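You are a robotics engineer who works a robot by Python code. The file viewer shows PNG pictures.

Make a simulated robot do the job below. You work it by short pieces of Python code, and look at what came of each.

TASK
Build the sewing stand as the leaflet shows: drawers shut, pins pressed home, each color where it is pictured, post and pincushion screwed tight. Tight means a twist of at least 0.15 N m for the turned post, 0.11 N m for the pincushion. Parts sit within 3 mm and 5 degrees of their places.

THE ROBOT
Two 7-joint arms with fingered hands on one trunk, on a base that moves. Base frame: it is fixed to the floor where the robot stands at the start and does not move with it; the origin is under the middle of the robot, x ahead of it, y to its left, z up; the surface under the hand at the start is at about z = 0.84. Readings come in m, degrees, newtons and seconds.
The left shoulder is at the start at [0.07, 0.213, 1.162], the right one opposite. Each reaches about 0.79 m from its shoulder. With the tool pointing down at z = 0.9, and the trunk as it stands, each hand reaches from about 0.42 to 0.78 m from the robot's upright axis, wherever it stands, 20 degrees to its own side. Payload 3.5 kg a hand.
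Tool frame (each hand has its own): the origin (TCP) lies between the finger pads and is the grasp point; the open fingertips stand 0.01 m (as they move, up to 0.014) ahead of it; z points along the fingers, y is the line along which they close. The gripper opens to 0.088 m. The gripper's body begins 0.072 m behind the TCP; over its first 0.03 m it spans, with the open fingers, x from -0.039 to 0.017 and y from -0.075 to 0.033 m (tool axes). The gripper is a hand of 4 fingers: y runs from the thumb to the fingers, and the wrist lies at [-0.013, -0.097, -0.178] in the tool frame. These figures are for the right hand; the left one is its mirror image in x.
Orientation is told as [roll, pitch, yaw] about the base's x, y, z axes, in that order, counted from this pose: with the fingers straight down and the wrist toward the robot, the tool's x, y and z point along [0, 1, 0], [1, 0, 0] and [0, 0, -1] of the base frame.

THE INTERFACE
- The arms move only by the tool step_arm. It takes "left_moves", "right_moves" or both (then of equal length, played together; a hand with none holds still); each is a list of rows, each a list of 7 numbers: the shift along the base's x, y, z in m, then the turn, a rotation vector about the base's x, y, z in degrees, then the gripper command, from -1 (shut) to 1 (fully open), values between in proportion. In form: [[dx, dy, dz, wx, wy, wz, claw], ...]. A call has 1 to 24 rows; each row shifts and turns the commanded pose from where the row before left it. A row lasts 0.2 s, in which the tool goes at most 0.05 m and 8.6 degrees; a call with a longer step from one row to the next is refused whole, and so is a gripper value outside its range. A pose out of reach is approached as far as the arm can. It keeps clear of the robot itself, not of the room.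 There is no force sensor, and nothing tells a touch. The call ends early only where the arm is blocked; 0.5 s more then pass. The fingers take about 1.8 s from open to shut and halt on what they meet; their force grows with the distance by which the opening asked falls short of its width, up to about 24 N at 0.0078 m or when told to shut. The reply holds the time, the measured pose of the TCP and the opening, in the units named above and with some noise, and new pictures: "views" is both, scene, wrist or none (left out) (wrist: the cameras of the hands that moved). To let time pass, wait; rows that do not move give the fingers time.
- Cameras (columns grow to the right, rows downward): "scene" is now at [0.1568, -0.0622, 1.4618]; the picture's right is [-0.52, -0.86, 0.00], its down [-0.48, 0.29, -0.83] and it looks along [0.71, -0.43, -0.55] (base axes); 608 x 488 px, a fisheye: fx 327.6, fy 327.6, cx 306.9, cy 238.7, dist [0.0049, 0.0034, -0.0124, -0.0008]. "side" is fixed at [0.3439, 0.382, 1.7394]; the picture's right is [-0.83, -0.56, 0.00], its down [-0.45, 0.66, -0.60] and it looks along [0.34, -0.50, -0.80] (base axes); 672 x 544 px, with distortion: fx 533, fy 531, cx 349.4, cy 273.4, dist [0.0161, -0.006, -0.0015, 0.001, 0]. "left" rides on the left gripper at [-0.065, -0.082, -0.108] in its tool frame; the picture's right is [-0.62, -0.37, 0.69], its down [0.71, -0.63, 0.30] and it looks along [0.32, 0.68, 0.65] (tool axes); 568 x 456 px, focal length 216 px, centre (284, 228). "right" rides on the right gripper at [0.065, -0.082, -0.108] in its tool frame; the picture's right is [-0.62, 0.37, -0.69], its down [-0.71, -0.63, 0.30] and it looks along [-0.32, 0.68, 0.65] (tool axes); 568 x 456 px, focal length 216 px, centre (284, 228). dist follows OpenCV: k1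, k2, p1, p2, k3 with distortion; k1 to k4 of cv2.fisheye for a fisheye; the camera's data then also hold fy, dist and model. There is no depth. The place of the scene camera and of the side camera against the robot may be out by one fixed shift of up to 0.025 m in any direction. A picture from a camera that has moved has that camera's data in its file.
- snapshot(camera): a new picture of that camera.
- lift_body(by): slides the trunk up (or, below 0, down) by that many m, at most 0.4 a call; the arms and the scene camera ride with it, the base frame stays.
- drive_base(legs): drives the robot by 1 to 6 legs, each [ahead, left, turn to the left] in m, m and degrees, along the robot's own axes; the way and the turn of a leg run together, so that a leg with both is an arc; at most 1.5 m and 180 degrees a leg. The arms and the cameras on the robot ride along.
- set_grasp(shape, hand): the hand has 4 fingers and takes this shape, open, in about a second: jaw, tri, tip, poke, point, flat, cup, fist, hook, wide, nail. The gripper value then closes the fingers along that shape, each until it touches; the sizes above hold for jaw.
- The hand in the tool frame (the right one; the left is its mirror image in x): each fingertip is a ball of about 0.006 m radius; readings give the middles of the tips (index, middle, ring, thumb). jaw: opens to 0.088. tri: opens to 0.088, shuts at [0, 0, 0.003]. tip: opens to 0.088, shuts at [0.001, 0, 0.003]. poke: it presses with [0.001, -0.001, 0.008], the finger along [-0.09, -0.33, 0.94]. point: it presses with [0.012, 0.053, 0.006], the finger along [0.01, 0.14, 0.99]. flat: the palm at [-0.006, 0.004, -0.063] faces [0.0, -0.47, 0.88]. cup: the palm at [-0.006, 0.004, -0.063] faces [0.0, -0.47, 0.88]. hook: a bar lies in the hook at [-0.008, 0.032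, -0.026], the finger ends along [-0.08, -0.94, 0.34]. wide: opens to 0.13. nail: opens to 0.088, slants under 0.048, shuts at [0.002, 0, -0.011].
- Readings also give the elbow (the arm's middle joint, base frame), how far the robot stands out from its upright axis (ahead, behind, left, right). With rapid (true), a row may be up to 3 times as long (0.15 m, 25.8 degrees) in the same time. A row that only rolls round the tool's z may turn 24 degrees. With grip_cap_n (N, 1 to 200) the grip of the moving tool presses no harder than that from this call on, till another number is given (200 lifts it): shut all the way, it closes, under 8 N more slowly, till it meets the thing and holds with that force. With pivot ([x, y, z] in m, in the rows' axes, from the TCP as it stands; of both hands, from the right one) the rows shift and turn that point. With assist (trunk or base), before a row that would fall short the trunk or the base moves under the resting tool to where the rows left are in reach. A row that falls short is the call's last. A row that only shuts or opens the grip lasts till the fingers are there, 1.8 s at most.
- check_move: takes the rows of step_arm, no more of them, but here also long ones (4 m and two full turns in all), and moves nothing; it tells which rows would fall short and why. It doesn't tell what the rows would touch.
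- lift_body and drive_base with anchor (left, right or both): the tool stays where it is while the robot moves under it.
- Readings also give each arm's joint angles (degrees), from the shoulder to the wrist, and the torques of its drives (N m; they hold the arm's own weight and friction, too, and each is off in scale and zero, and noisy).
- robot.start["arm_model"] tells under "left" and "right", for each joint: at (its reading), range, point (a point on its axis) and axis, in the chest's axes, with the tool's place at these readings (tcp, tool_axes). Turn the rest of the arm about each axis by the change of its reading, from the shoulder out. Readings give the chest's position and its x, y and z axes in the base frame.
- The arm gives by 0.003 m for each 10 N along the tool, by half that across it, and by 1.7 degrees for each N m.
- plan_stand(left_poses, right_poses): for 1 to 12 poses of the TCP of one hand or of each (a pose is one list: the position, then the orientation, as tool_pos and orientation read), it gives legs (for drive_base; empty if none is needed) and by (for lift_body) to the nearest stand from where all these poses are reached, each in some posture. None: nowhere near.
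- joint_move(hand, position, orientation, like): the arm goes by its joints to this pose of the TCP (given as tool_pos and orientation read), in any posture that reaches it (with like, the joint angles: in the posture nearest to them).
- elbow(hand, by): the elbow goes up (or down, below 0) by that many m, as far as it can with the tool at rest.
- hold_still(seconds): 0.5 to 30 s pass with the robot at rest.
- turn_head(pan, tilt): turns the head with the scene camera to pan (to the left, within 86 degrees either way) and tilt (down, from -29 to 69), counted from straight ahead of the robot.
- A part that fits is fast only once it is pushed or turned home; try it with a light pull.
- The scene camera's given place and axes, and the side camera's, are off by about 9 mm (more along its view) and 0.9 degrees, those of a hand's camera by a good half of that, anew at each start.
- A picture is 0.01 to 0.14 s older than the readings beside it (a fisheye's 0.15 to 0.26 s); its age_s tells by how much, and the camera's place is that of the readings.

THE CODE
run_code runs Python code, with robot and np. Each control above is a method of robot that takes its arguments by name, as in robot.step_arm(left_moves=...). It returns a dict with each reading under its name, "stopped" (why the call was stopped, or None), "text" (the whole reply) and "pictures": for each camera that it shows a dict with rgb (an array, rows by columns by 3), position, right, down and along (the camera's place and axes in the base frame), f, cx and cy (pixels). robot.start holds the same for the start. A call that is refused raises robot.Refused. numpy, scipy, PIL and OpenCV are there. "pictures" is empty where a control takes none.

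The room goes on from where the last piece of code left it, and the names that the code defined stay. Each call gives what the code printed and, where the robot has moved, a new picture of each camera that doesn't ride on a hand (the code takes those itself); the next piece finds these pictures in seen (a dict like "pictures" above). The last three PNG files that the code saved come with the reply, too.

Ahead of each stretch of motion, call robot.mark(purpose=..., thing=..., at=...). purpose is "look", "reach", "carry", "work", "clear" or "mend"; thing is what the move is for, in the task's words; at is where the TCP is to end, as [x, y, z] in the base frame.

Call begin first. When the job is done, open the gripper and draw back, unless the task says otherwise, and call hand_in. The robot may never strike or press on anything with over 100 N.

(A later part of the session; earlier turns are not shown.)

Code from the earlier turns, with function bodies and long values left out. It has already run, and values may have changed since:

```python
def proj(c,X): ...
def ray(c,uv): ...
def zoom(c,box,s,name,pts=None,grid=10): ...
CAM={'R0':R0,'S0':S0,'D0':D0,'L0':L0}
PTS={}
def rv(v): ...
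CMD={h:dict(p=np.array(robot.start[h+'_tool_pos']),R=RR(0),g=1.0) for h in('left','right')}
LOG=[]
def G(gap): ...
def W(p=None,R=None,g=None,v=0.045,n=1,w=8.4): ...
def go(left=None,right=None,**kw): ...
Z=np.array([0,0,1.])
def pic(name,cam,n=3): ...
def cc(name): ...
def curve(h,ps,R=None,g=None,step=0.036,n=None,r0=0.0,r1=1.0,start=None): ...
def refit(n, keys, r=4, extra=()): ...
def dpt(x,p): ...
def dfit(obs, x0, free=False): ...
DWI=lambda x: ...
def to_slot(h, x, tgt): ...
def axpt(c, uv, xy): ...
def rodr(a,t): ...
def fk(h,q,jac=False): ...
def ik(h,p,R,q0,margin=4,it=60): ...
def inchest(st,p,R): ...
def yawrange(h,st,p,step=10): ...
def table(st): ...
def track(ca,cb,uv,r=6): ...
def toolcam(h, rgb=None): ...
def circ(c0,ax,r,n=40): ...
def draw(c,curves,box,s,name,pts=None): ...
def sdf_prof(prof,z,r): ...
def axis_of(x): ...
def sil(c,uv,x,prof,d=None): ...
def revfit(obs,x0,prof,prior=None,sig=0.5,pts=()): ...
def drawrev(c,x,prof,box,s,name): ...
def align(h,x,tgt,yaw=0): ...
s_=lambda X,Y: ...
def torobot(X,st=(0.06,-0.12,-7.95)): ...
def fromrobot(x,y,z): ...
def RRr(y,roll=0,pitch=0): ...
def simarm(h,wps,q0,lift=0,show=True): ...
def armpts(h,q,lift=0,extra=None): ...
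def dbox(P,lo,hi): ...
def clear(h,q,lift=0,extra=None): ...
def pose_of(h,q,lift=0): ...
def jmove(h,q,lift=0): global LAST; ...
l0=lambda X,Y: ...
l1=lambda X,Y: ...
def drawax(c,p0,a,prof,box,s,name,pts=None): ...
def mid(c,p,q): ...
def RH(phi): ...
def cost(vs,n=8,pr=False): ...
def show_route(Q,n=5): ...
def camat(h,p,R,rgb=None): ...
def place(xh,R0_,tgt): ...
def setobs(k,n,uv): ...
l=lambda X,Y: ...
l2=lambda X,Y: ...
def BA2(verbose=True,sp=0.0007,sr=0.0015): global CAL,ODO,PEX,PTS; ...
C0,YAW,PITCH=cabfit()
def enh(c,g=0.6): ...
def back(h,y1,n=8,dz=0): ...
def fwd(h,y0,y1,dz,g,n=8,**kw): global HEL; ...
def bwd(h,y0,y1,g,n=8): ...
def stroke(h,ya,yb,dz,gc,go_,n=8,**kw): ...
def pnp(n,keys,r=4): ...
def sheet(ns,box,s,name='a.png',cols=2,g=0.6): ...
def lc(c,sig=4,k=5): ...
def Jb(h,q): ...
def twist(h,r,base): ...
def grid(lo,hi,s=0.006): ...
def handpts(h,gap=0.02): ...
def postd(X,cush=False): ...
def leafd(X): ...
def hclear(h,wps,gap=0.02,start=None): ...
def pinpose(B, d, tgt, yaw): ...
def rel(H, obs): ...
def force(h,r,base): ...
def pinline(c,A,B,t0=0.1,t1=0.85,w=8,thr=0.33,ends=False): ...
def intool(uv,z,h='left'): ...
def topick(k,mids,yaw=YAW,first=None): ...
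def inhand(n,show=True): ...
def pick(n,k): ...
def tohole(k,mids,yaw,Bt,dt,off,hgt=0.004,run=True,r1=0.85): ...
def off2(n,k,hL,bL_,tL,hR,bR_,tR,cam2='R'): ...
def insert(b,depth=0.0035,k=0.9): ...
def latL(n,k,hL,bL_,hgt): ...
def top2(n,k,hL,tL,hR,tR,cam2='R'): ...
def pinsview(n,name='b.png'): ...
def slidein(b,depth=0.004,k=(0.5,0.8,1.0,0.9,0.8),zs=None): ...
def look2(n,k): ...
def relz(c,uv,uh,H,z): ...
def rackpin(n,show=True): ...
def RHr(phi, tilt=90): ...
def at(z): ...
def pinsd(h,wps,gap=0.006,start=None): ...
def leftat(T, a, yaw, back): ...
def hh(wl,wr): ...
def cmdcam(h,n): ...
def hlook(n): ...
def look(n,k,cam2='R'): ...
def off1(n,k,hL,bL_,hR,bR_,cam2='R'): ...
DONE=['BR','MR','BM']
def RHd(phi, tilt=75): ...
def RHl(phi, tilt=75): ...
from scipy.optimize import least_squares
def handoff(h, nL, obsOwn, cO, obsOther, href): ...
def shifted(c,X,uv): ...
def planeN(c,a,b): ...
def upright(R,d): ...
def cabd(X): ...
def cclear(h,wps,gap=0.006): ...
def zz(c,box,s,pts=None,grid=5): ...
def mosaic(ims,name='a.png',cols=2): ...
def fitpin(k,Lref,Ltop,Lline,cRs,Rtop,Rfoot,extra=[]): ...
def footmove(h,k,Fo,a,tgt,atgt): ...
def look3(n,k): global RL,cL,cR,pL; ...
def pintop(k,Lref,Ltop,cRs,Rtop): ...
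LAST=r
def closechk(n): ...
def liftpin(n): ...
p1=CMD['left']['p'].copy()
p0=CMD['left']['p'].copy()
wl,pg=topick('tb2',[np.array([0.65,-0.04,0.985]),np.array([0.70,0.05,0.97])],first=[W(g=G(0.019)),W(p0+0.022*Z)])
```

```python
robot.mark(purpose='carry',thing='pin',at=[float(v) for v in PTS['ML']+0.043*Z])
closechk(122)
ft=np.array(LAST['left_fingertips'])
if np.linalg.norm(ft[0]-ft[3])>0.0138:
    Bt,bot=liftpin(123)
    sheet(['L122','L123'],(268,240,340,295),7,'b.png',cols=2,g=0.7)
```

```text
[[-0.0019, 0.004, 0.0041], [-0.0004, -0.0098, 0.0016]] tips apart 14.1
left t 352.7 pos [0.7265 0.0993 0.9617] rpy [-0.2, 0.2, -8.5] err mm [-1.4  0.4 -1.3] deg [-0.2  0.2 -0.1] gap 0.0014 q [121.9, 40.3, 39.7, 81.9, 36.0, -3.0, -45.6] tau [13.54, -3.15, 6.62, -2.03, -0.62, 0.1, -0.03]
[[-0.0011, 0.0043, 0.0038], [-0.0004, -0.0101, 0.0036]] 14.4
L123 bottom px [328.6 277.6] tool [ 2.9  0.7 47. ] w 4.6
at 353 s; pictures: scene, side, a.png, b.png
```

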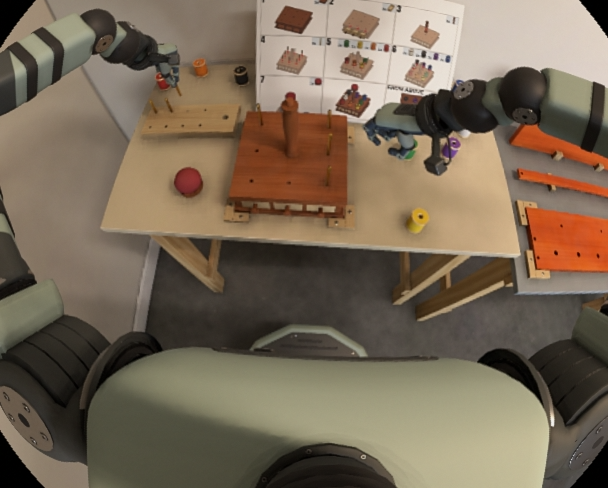

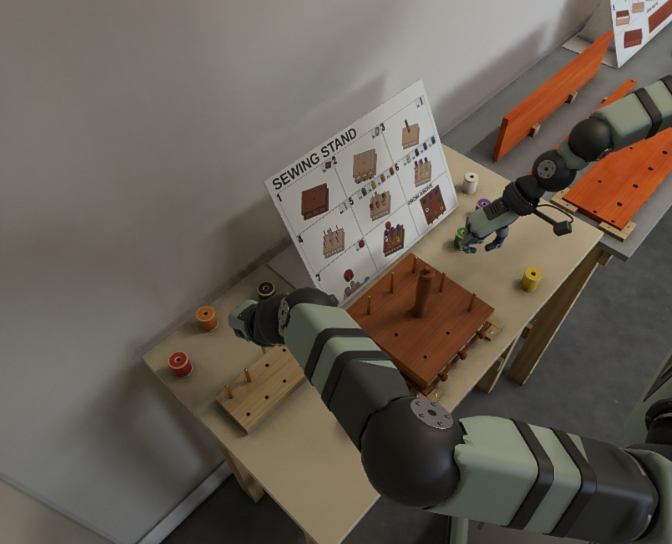

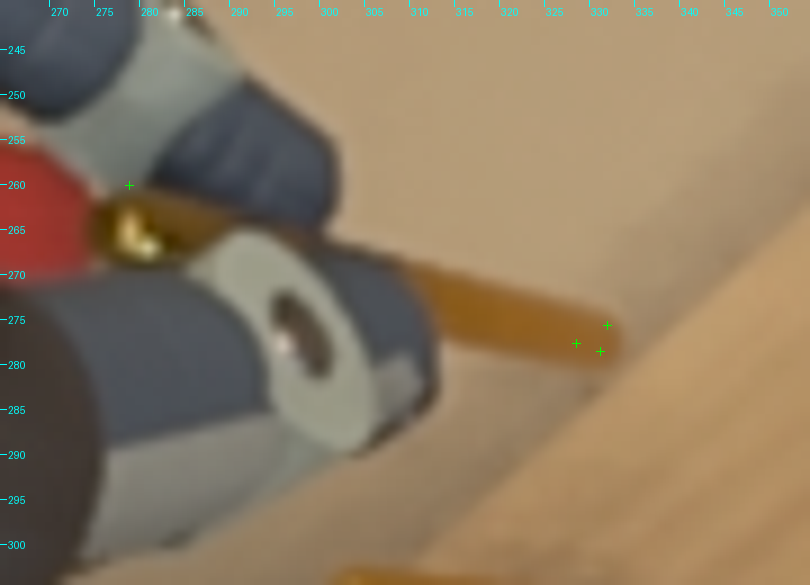

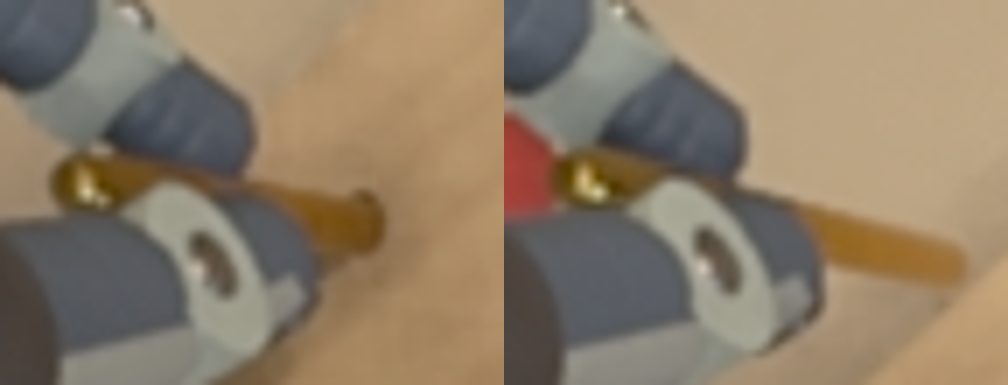

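```python
def pinin(top,bot,ft):
    tc=toolcam('left'); o=tc['position']; r1,r2=ray(tc,top),ray(tc,bot); c=(ft[0]+ft[3])/2
    def f(x):
        T,B=o+x[0]*r1,o+x[1]*r2; M=T+(B-T)*(0.003-T[2])/(B[2]-T[2]); return [np.linalg.norm(B-T)-0.058,M[1]-c[1]]
    s=least_squares(f,[0.14,0.18]); T,B=o+s.x[0]*r1,o+s.x[1]*r2; M=T+(B-T)*(0.003-T[2])/(B[2]-T[2])
    print('T',np.round(T*1000,1),'B',np.round(B*1000,1),'at tips',np.round(M*1000,1),'tips',np.round(c*1000,1)); return T,B
ft=np.array(LAST['left_fingertips'])
T,B=pinin((279.0,265.0),(330.7,277.6),ft)
pinin((279.8,259.3),(333.4,276.5),np.array(CAM['L116']['read']['left_fingertips']))
pinin((281.3,257.8),(334.6,278.0),np.array(CAM['L117']['read']['left_fingertips']))
```

```text
T [  0.   -3.4 -13.1] B [ 0.5 -1.5 44.9] at tips [ 0.1 -2.9  3. ] tips [-0.8 -2.9  3.7]
T [ -1.9  -0.4 -12.5] B [-1.6 -2.1 45.5] at tips [-1.8 -0.8  3. ] tips [-1.4 -0.8  2. ]
T [ -3.1  -0.2 -12.2] B [-1.7 -3.5 45.7] at tips [-2.7 -1.   3. ] tips [-1.6 -1.   2.7]
at 353 s; pictures: none, as the robot has not moved
```

```python
dt=B-T
wl=tohole('ML',[np.array([0.66,0.06,0.975]),np.array([0.58,-0.015,0.975])],YAW-8,B,dt,np.array([-0.0003,0.0005,0]),hgt=0.005,run=False)
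pinsd('left',wl)
robot.mark(purpose='carry',thing='pin',at=[float(v) for v in wl[-1]['p']-0.008*Z]); go(left=wl,grip_cap_n=6)
look(124,'ML')
```

```text
10 [ 0.5627 -0.0693  0.95  ]
post [150 135 115  92  77  69  57  32  32  32] leaflet min 148
pins [133 131 122  92  67  49  38  33  30  28]
left t 355.1 pos [ 0.5619 -0.0688  0.9484] rpy [-0.6, 2.1, -16.1] err mm [-0.8  0.5 -1.6] deg [-0.1  0.3  0.3] gap 0.0014 q [126.9, 28.7, 49.0, 119.9, 48.0, 16.3, -13.2] tau [11.7, -0.86, 6.36, -0.92, -0.19, 0.23, 0.0]
[-0.0011, 0.0043, 0.0038] [-0.0004, -0.0101, 0.0036] hole px [[334.8 279.5]] [[253.8  92.2]]
at 355 s; pictures: scene, side, a.png
```

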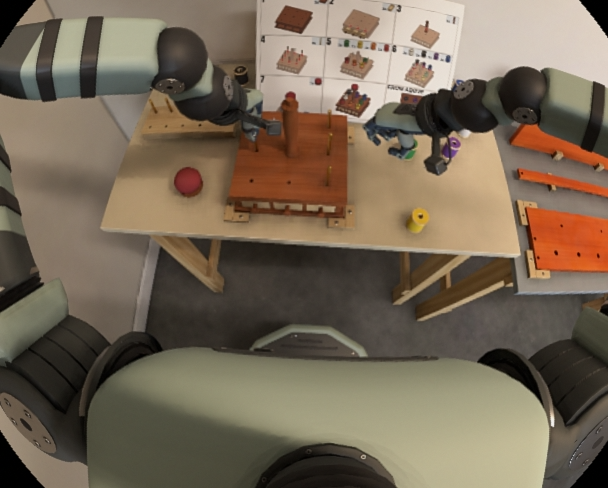

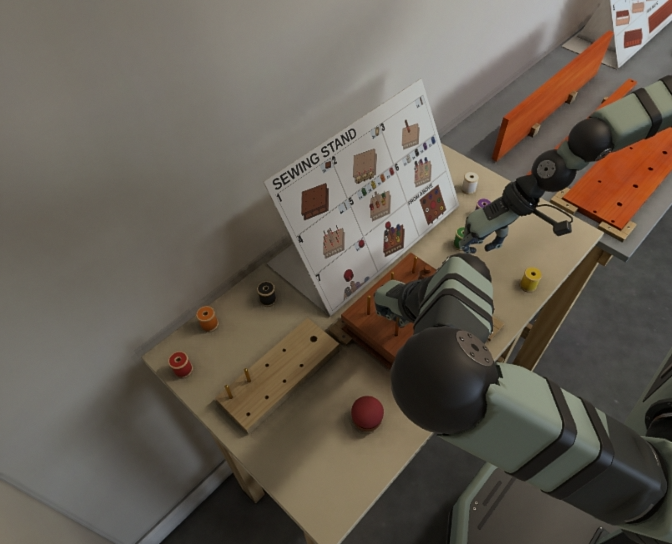

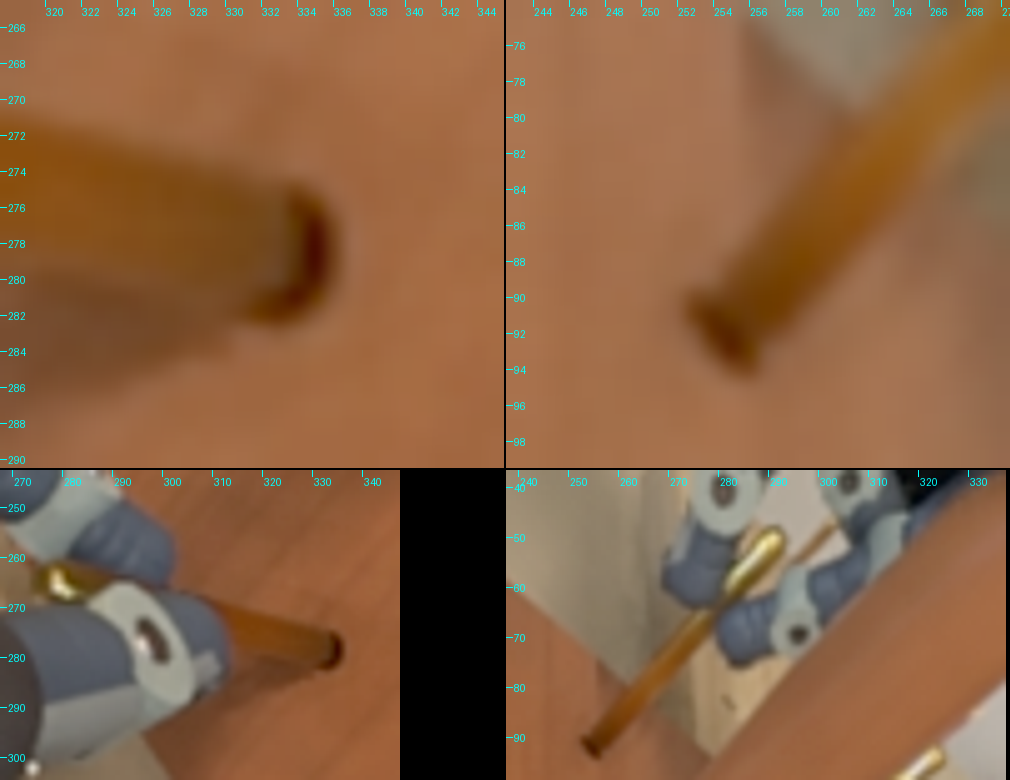

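```python
b=off1(124,'ML',(332.9,278.5),(330.9,277.6),(254.6,91.8),(256.2,90.4))
t=off1(124,'ML',(332.9,278.5),(278.5,264.7),(254.6,91.8),(290.3,51.0))
a=(t-b)/np.linalg.norm(t-b); print('lean',np.degrees(a[:2]),np.linalg.norm(t-b))
if np.linalg.norm(b[:2])<0.0012 and np.linalg.norm(a[:2])<0.06:
    p1=CMD['left']['p']-b*[1,1,0]-(b[2]+0.0013)*Z
    go(left=[W(p1)],grip_cap_n=6); look(125,'ML')
```

```text
bottom [ 0.3 -0.2  2.8] [array([0., 0.]), array([0., 0.])]
bottom [ 1.2  0.1 60.4] [array([0.8, 0.9]), array([0.6, 0.2])]
lean [0.9153 0.3354] 0.057603113977688525
left t 355.7 pos [ 0.5628 -0.0704  0.9458] rpy [-0.5, 2.1, -16.2] err mm [ 0.3 -1.3 -0.1] deg [0.  0.2 0.2] gap 0.0006 q [126.4, 28.5, 48.9, 119.7, 47.7, 16.8, -13.2] tau [10.91, -0.56, 5.59, -0.73, -0.18, 0.0, -0.1]
[-0.0011, 0.0043, 0.0038] [-0.0004, -0.0101, 0.0036] hole px [[331.1 280.8]] [[253.9  92.2]]
at 356 s; pictures: scene, side, a.png
```

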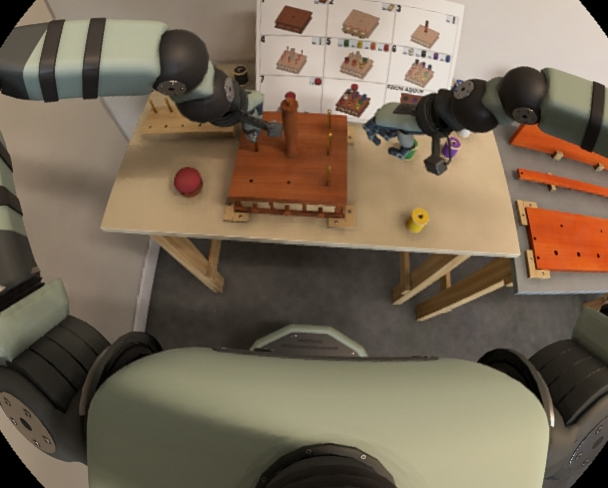

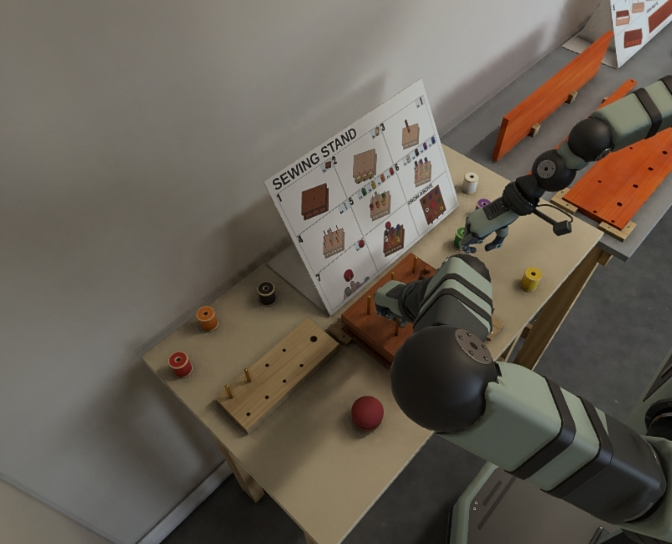

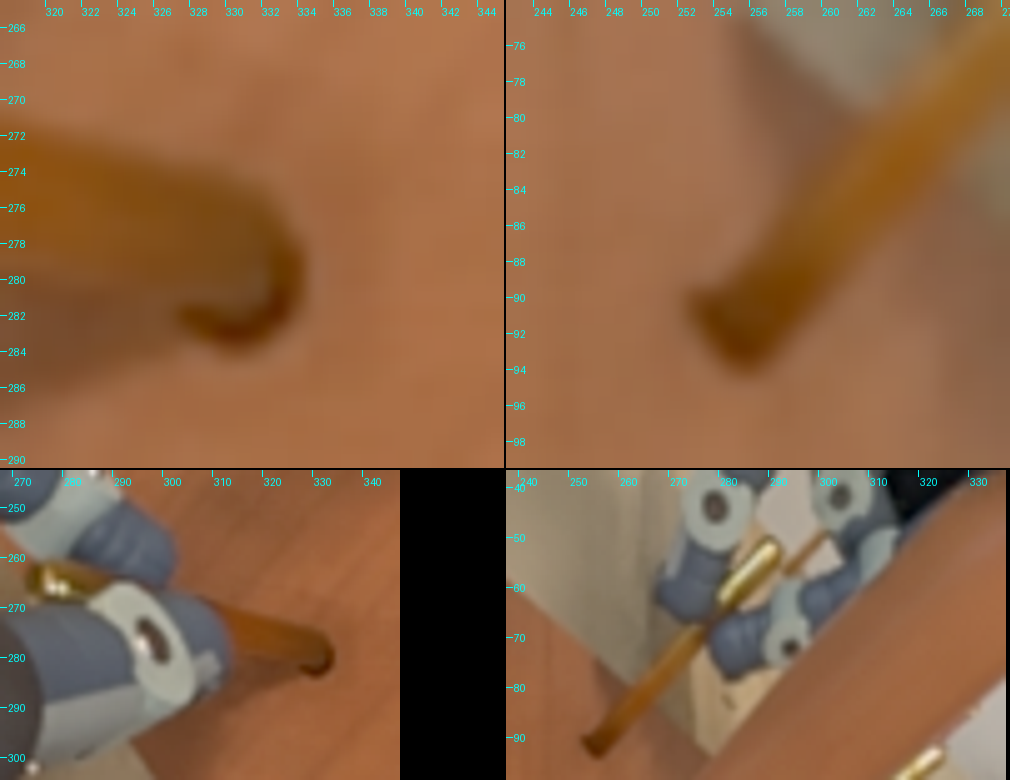

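```python
b=off1(125,'ML',(330.6,279.7),(330.0,277.7),(254.6,91.8),(255.6,91.4))
t=off1(125,'ML',(330.6,279.7),(277.3,264.6),(254.6,91.8),(289.6,52.8))
p0=CMD['left']['p'].copy(); p1=p0-b*[1,1,0]+0.0022*Z
go(left=[W(p0+0.002*Z),W(p1)],grip_cap_n=6); look(126,'ML')
```

```text
bottom [-0.1 -1.4  2.1] [array([0.2, 0.2]), array([0.2, 0.1])]
bottom [ 0.9 -1.3 59.2] [array([0.7, 0.8]), array([0.6, 0.1])]
left t 356.3 pos [ 0.5614 -0.0684  0.9474] rpy [-0.5, 2.4, -16.0] err mm [-1.1 -0.7 -0.7] deg [0.1 0.5 0.4] gap 0.0003 q [127.0, 28.9, 48.9, 120.0, 47.9, 16.3, -13.2] tau [11.83, -0.01, 5.88, -0.89, -0.33, 0.35, -0.06]
[-0.0025, 0.0033, 0.0043] [-0.0004, -0.0101, 0.0036] hole px [[334.2 277.2]] [[254.   92.2]]
at 356 s; pictures: scene, side, a.png
```

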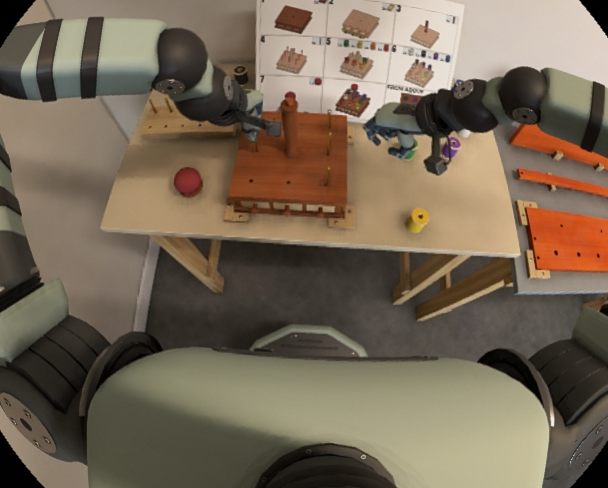

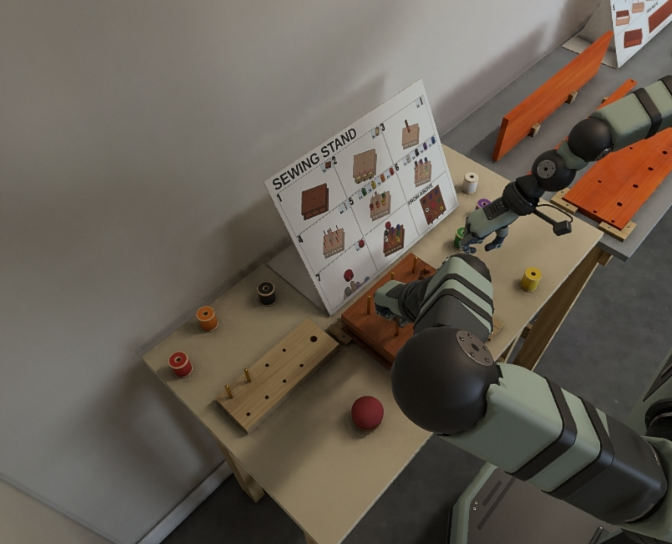

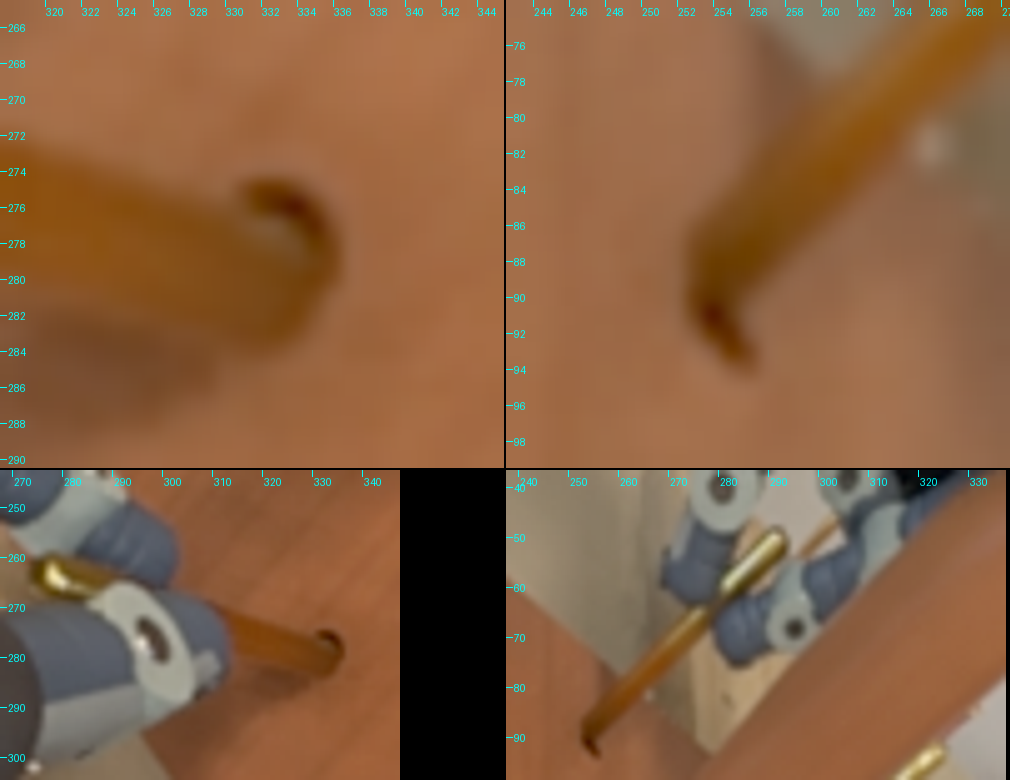

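```python
b=off1(126,'ML',(333.0,277.9),(331.7,280.3),(254.6,91.8),(255.0,88.2))
t=off1(126,'ML',(333.0,277.9),(278.6,263.9),(254.6,91.8),(290.8,50.8))
a=(t-b)/np.linalg.norm(t-b); print('lean',np.degrees(a[:2]),np.linalg.norm(t-b))
pinin((278.6,263.9),(331.7,280.3),np.array(LAST['left_fingertips']))
pinin((278.5,264.7),(330.9,277.6),np.array(CAM['L124']['read']['left_fingertips']))
mosaic([zz(enh(CAM['L%d'%n],.7),(270,245,340,292),7,grid=5) for n in (123,124,125,126)],'a.png',2)
mosaic([zz(enh(CAM['R%d'%n],.7),(262,38,306,82),11,grid=5) for n in (124,126)],'b.png',2)
```

```text
bottom [-1.8  1.3  3.3] [array([-0.1, -0.1]), array([-0.1, -0. ])]
bottom [ 1.4  0.3 60.6] [array([0.5, 0.5]), array([0.4, 0.1])]
lean [ 3.1831 -0.9783] 0.05739439899656701
T [ -0.5  -3.1 -13.7] B [ 0.8 -4.  44.3] at tips [-0.1 -3.4  3. ] tips [-1.5 -3.4  4. ]
T [ -0.   -3.3 -13.5] B [ 0.2 -1.9 44.5] at tips [ 0.  -2.9  3. ] tips [-0.8 -2.9  3.7]
at 356 s; pictures: a.png, b.png
```

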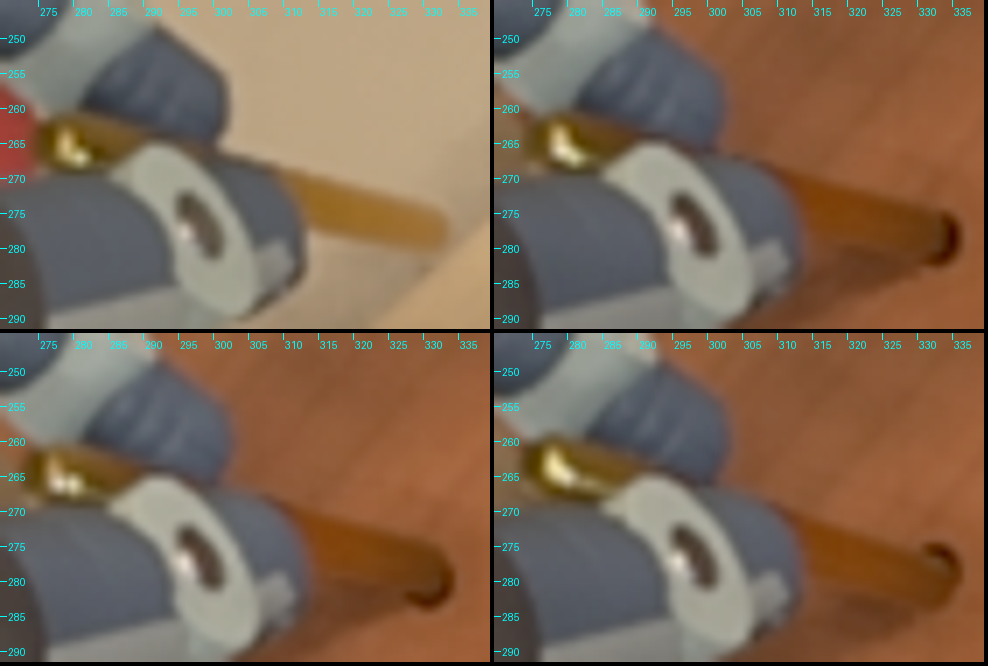

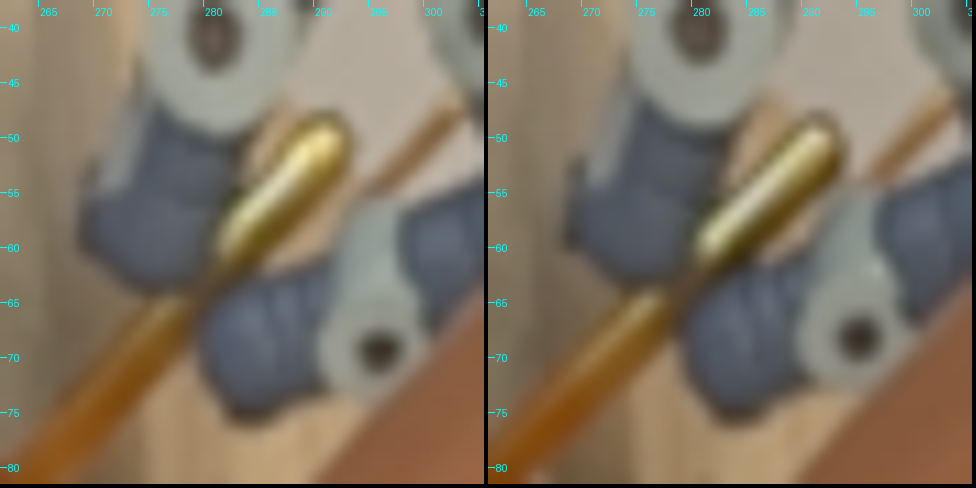

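```python
p1,R1=footmove('left','ML',b,a,[0,0,0.0028],[0.022,-0.005,1])
go(left=[W(p1,R1)],grip_cap_n=6); look(127,'ML')
```

```text
left t 356.9 pos [ 0.5634 -0.0691  0.9487] rpy [-0.8, 0.0, -16.1] err mm [ 0.6 -0.6  1. ] deg [-0.1  0.2  0.3] gap 0.0003 q [126.8, 29.3, 48.5, 121.7, 47.1, 19.9, -12.7] tau [10.88, -0.11, 6.01, -0.83, -0.36, 0.37, -0.13]
[-0.0025, 0.0033, 0.0043] [-0.0004, -0.0101, 0.0036] hole px [[332.9 281.9]] [[253.9  92.2]]
at 357 s; pictures: scene, side, a.png
```

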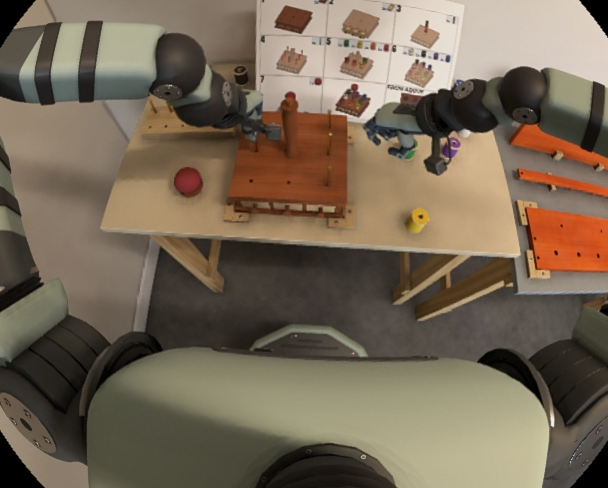

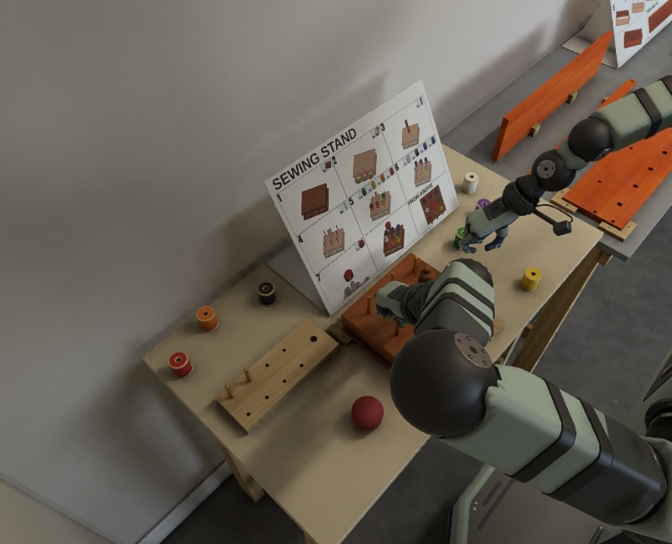

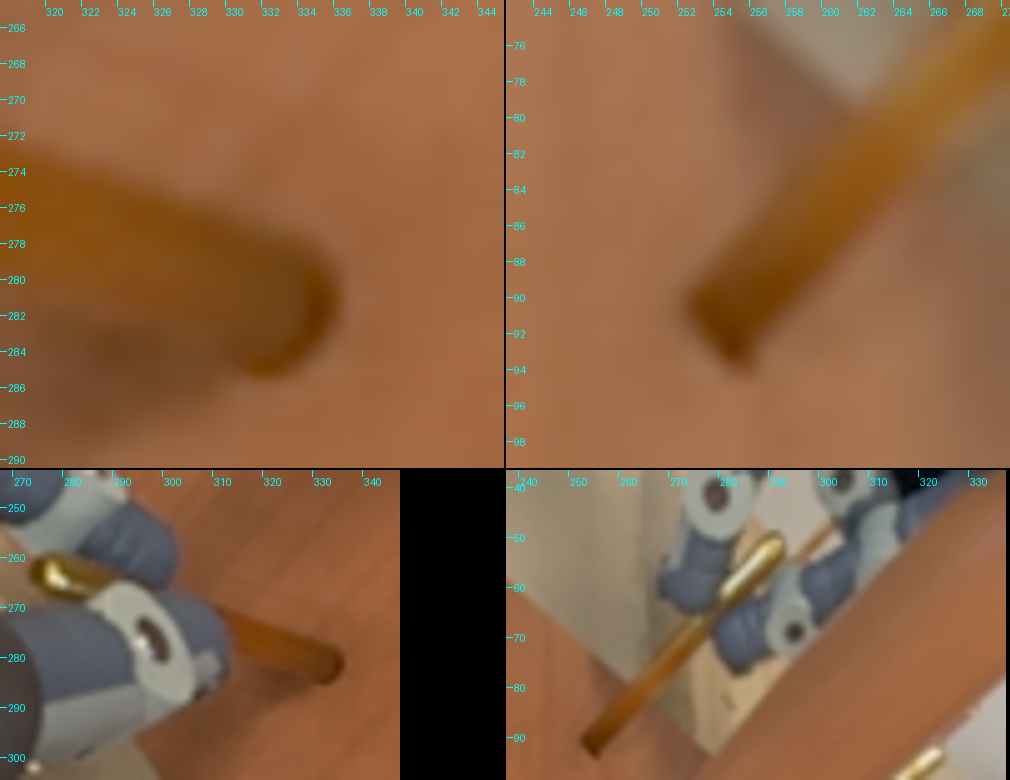

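```python
b=off1(127,'ML',(332.8,281.3),(331.7,280.6),(254.6,91.8),(255.3,90.6))
go(left=[W(CMD['left']['p']-0.7*b*[1,1,0]-(b[2]+0.0014)*Z)],grip_cap_n=6); look(128,'ML')
```

```text
bottom [-0.3 -0.3  2.1] [array([0.2, 0.2]), array([0.2, 0.1])]
left t 357.6 pos [ 0.5628 -0.0683  0.9445] rpy [-0.8, 0.0, -16.1] err mm [-0.3 -0.   0.2] deg [-0.1  0.2  0.3] gap 0.0003 q [126.4, 29.4, 48.3, 121.6, 46.8, 20.3, -12.9] tau [10.34, -1.09, 5.93, -1.14, -0.35, 0.34, -0.07]
[-0.0025, 0.0033, 0.0043] [-0.0004, -0.0101, 0.0036] hole px [[333.1 279. ]] [[253.8  92.2]]
at 358 s; pictures: scene, side, a.png
```

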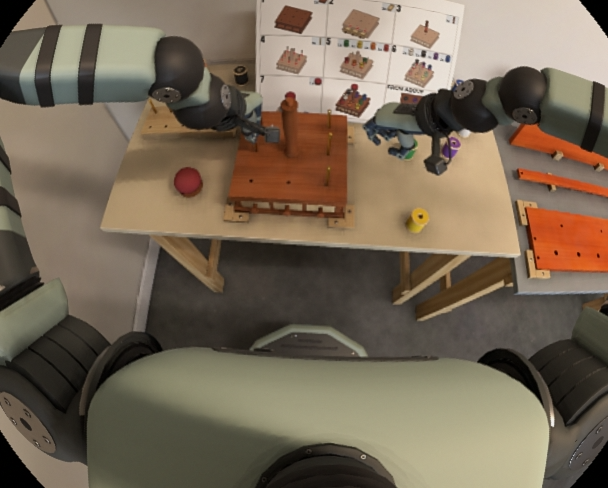

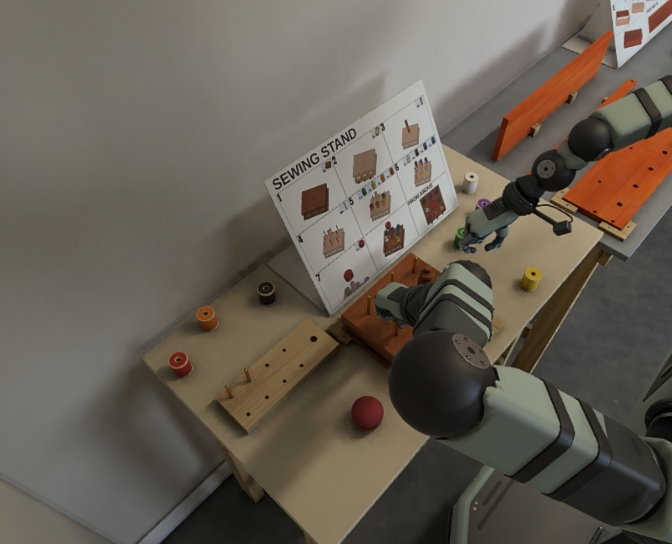

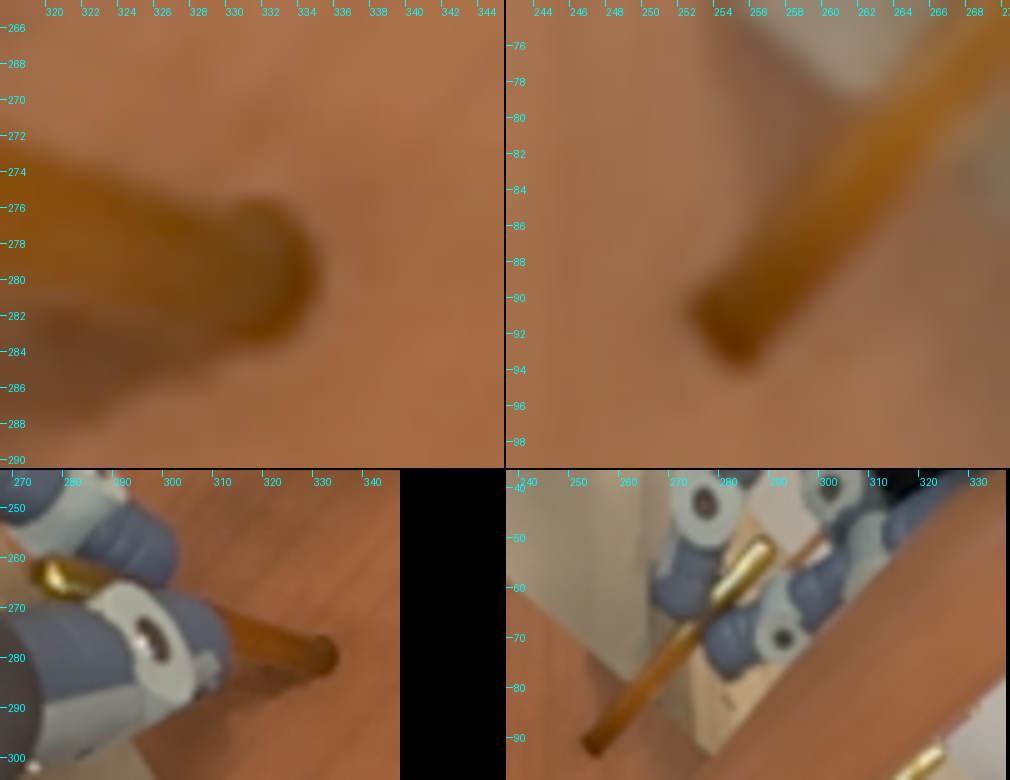

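```python
t=off1(128,'ML',(331.7,279.6),(278.6,263.9),(254.6,91.8),(288.3,52.5))
p1=CMD['left']['p'].copy(); b0=np.array(LAST['left_joint torques']); go(left=[W(p1-0.0028*Z),W(p1-0.0054*Z)],grip_cap_n=6)
look(129,'ML'); force('left',LAST,b0)
```

```text
bottom [ 0.1 -0.  57.9] [array([0.3, 0.3]), array([0.3, 0.1])]
left t 358.5 pos [ 0.5636 -0.0691  0.9394] rpy [-0.7, 0.1, -16.3] err mm [ 0.5 -0.8  0.5] deg [-0.   0.3  0.1] gap 0.0013 q [125.6, 29.2, 47.9, 121.3, 46.3, 21.0, -13.2] tau [11.73, 0.16, 6.21, -0.55, -0.22, 0.35, -0.05]
[-0.0017, 0.0005, 0.0031] [-0.0008, -0.0075, 0.0013] hole px [[330.7 277.9]] [[253.8  92. ]]
F [-2.4  1.6  4.5] res [-0.1 -1.9  0.8 -1.   0.2 -0.3 -0.9]
at 358 s; pictures: scene, side, a.png
```

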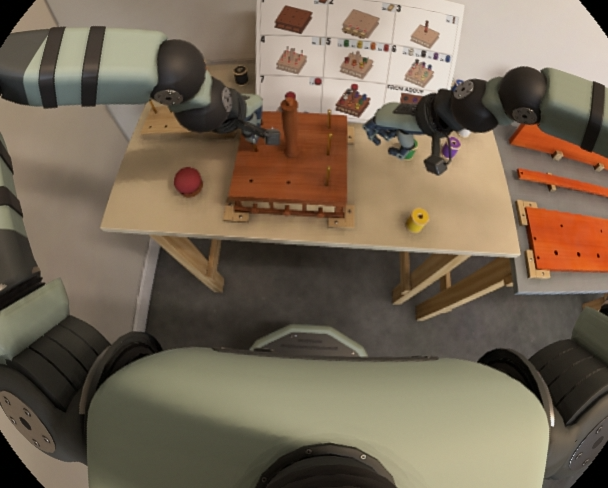

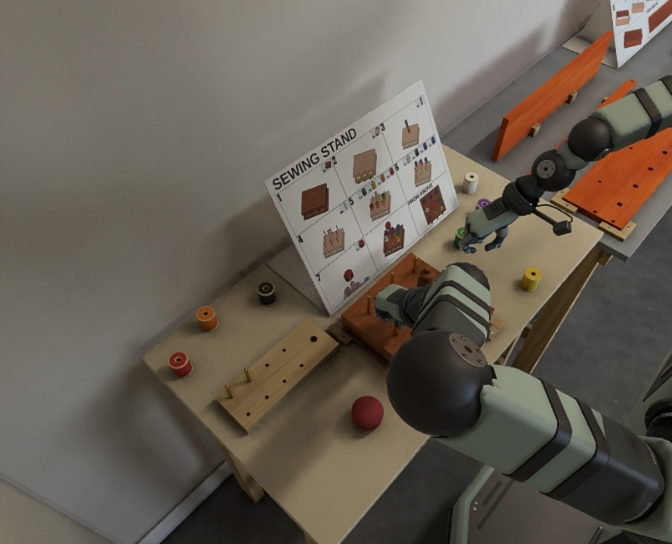

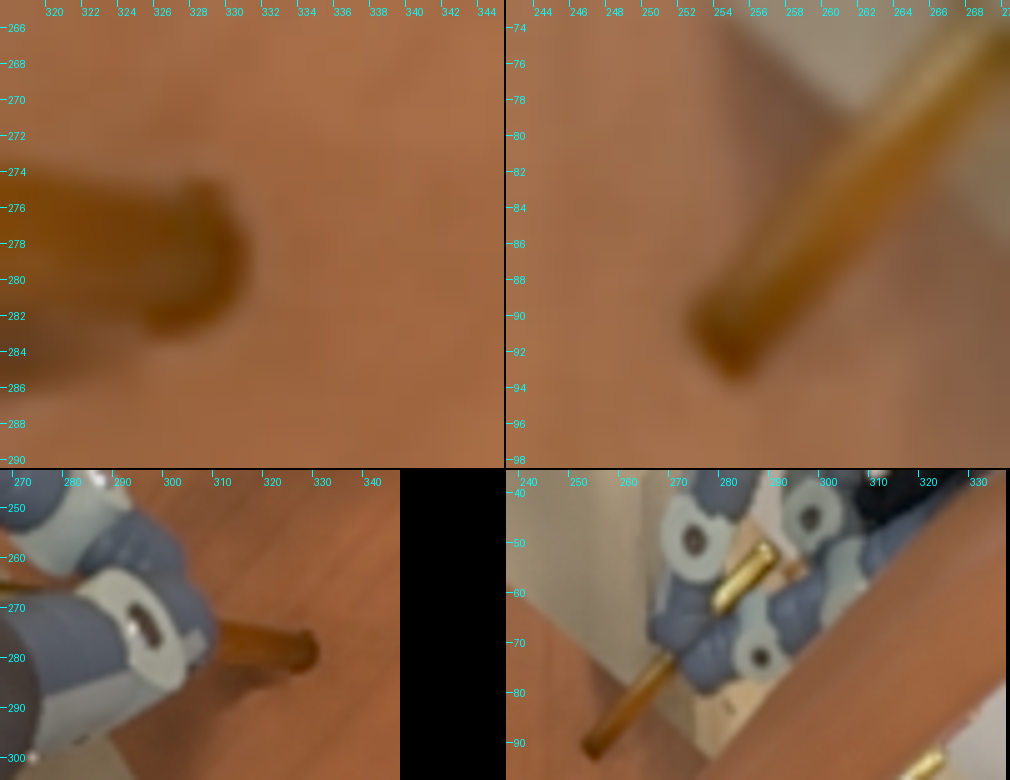

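```python
pic('S129','scene',8); cS=cc('S129'); u=proj(cS,PTS['ML'])[0].astype(int); print(u)
cR=cc('R129'); cL=cc('L129')
mosaic([zz(enh(cS,.7),(u[0]-20,u[1]-35,u[0]+20,u[1]+10),12,proj(cS,[PTS['ML'],PTS['ML']+0.055*Z])),zz(enh(cR,.7),(262,38,306,87),11)],'a.png')
zoom(enh(cL,.6),(262,245,340,295),12,'b.png',grid=5)
cLs=shifted(cL,PTS['ML'],(327.7,278.8)); cRs=shifted(cR,PTS['ML'],(254.6,91.6))
nL=planeN(cLs,(327.7,278.8),(311,276.6)); r=ray(cRs,(288.6,52.6)); o=cRs['position']; s=-(o-cLs['position'])@nL/(r@nL); print(np.round((o+s*r-PTS['ML'])*1000,1))
```

```text
[256 151]
[ 6.   8.4 54.4]
at 358 s; pictures: a.png, b.png
```

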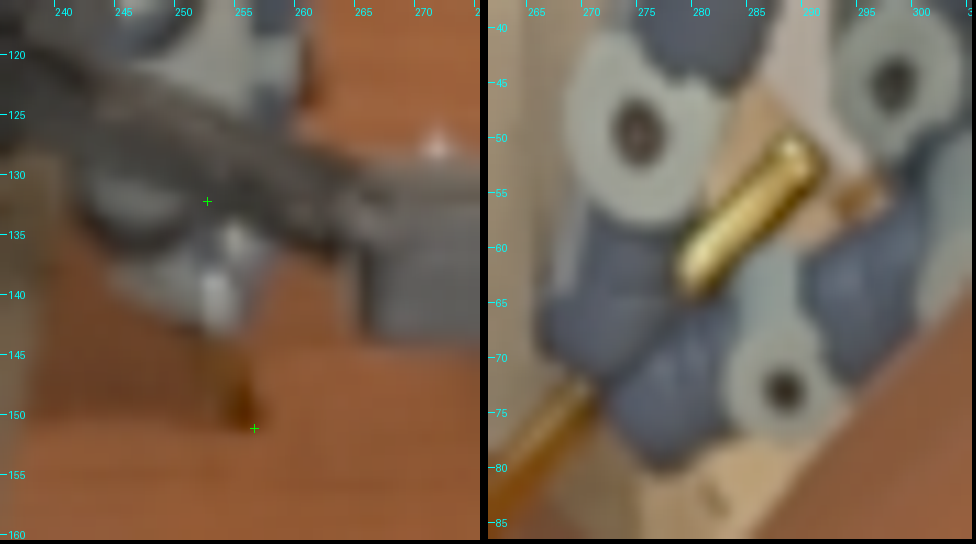

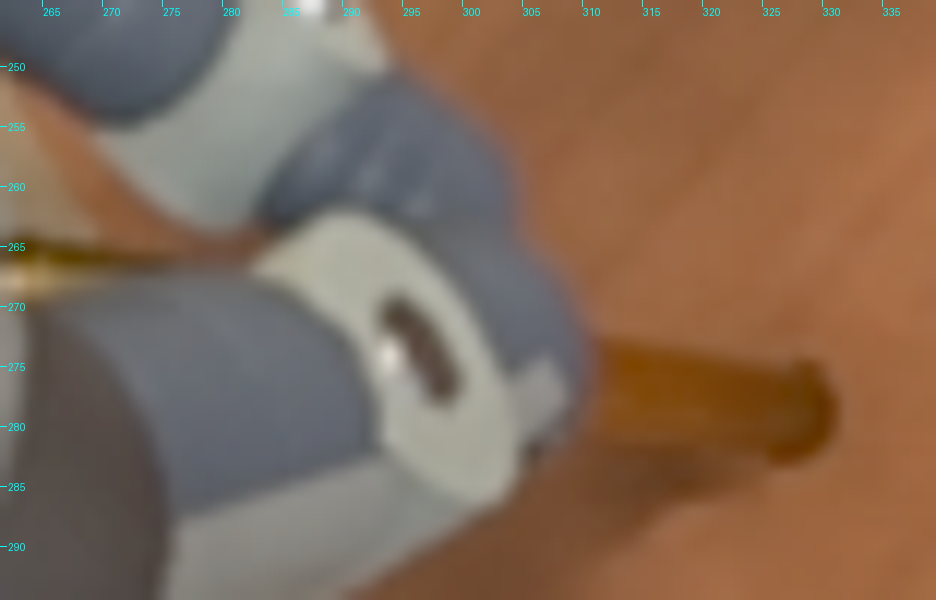

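```python
print(np.round(proj(cLs,[PTS['ML']+[.006,.0084,.0544],PTS['BL']+0.055*Z,PTS['BL']]),1))
robot.mark(purpose='mend',thing='pin',at=[float(v) for v in CMD['left']['p']])
go(left=[W(g=G(0.020))],grip_cap_n=6)
look(130,'ML')
```

```text
[[265.  270.4]
 [240.  210.3]
 [286.1 231.2]]
left t 359.4 pos [ 0.5639 -0.0692  0.9387] rpy [-0.8, 0.0, -16.2] err mm [ 0.8 -0.9 -0.2] deg [-0.1  0.2  0.2] gap 0.0214 q [125.6, 29.2, 47.9, 121.3, 46.3, 21.0, -13.2] tau [11.21, -0.47, 6.22, -0.81, -0.27, 0.31, -0.08]
[0.0001, 0.016, 0.0029] [0.0002, -0.0158, 0.0022] hole px [[330.8 278.2]] [[253.9  92.2]]
at 359 s; pictures: scene, side, a.png
```

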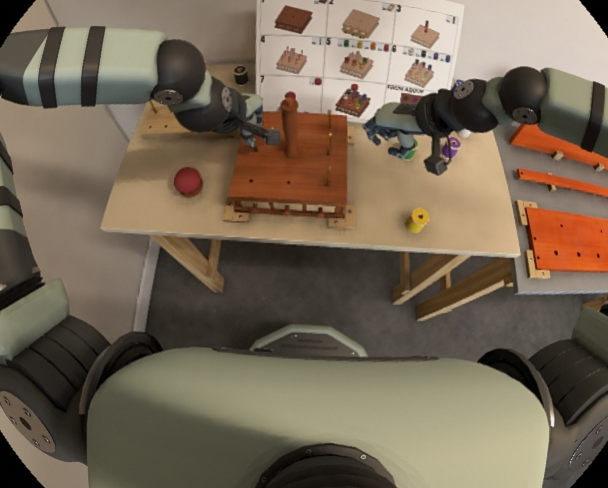

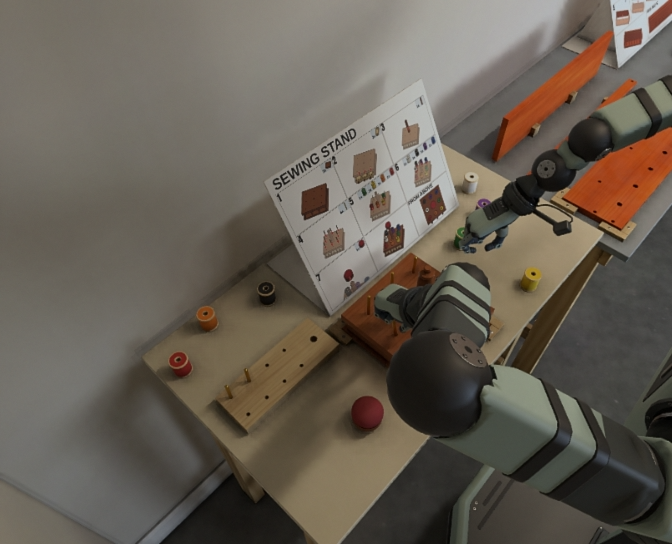

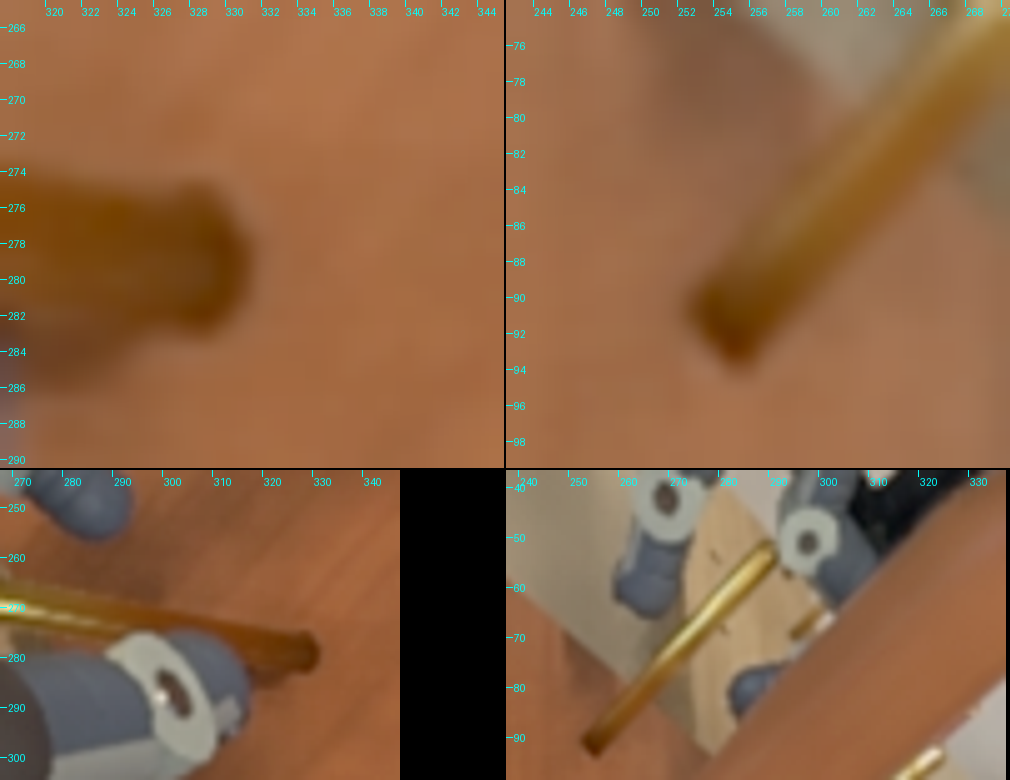

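```python
mosaic([zz(enh(CAM['L130'],.7),(250,250,290,285),13),zz(enh(CAM['R130'],.7),(272,40,304,70),15)],'a.png')
```

```text
at 359 s; pictures: a.png
```

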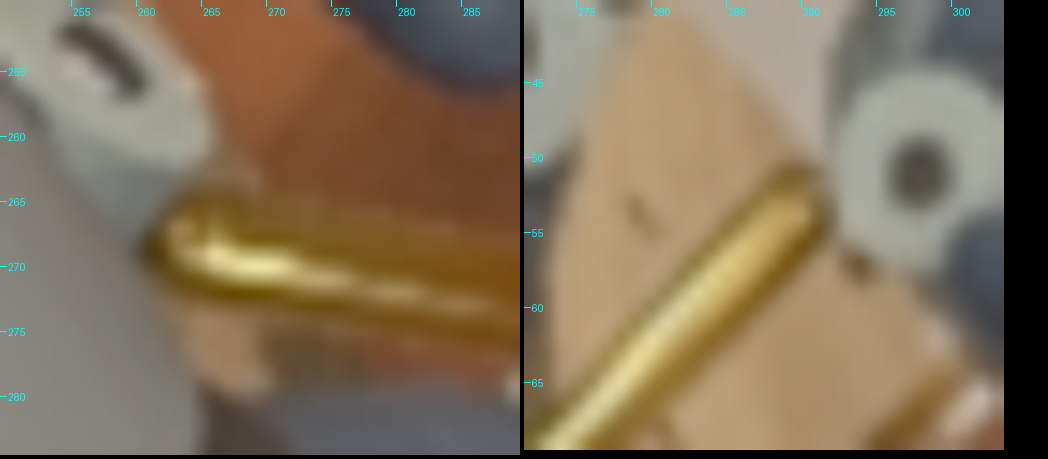

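```python
t=off1(130,'ML',(327.8,278.8),(265.2,268.3),(254.6,91.8),(289.2,53.3)); print(np.linalg.norm(t))
cL=cmdcam('left','L130'); pL,RL=CMD['left']['p'],CMD['left']['R']
# pin in the tool frame: hole from own camera at known height, head relative to it
tc=toolcam('left'); rH=ray(tc,(327.8,278.8)); rT=ray(tc,(265.2,268.3)); tt=RL.T@t
A=np.c_[-rH,rT]; s=np.linalg.lstsq(A,tt,rcond=None)[0]; Ht=tc['position']+s[0]*rH; Tt=Ht+tt
M=Tt+(Ht-Tt)*(0.003-Tt[2])/(Ht[2]-Tt[2]); print('hole',np.round(Ht*1000,1),'head',np.round(Tt*1000,1),'at tips',np.round(M*1000,1), 'hole by command',np.round(RL.T@(PTS['ML']-pL)*1000,1))
```

```text
bottom [ 6.2  7.2 55.1] [array([0.2, 0.2]), array([0.1, 0. ])]
0.05587479037076875
hole [ 1.1 -3.  40.3] head [  9.3   1.  -14.8] at tips [ 6.6 -0.3  3. ] hole by command [-0.9 -2.7 38.7]
at 359 s; pictures: none, as the robot has not moved
```

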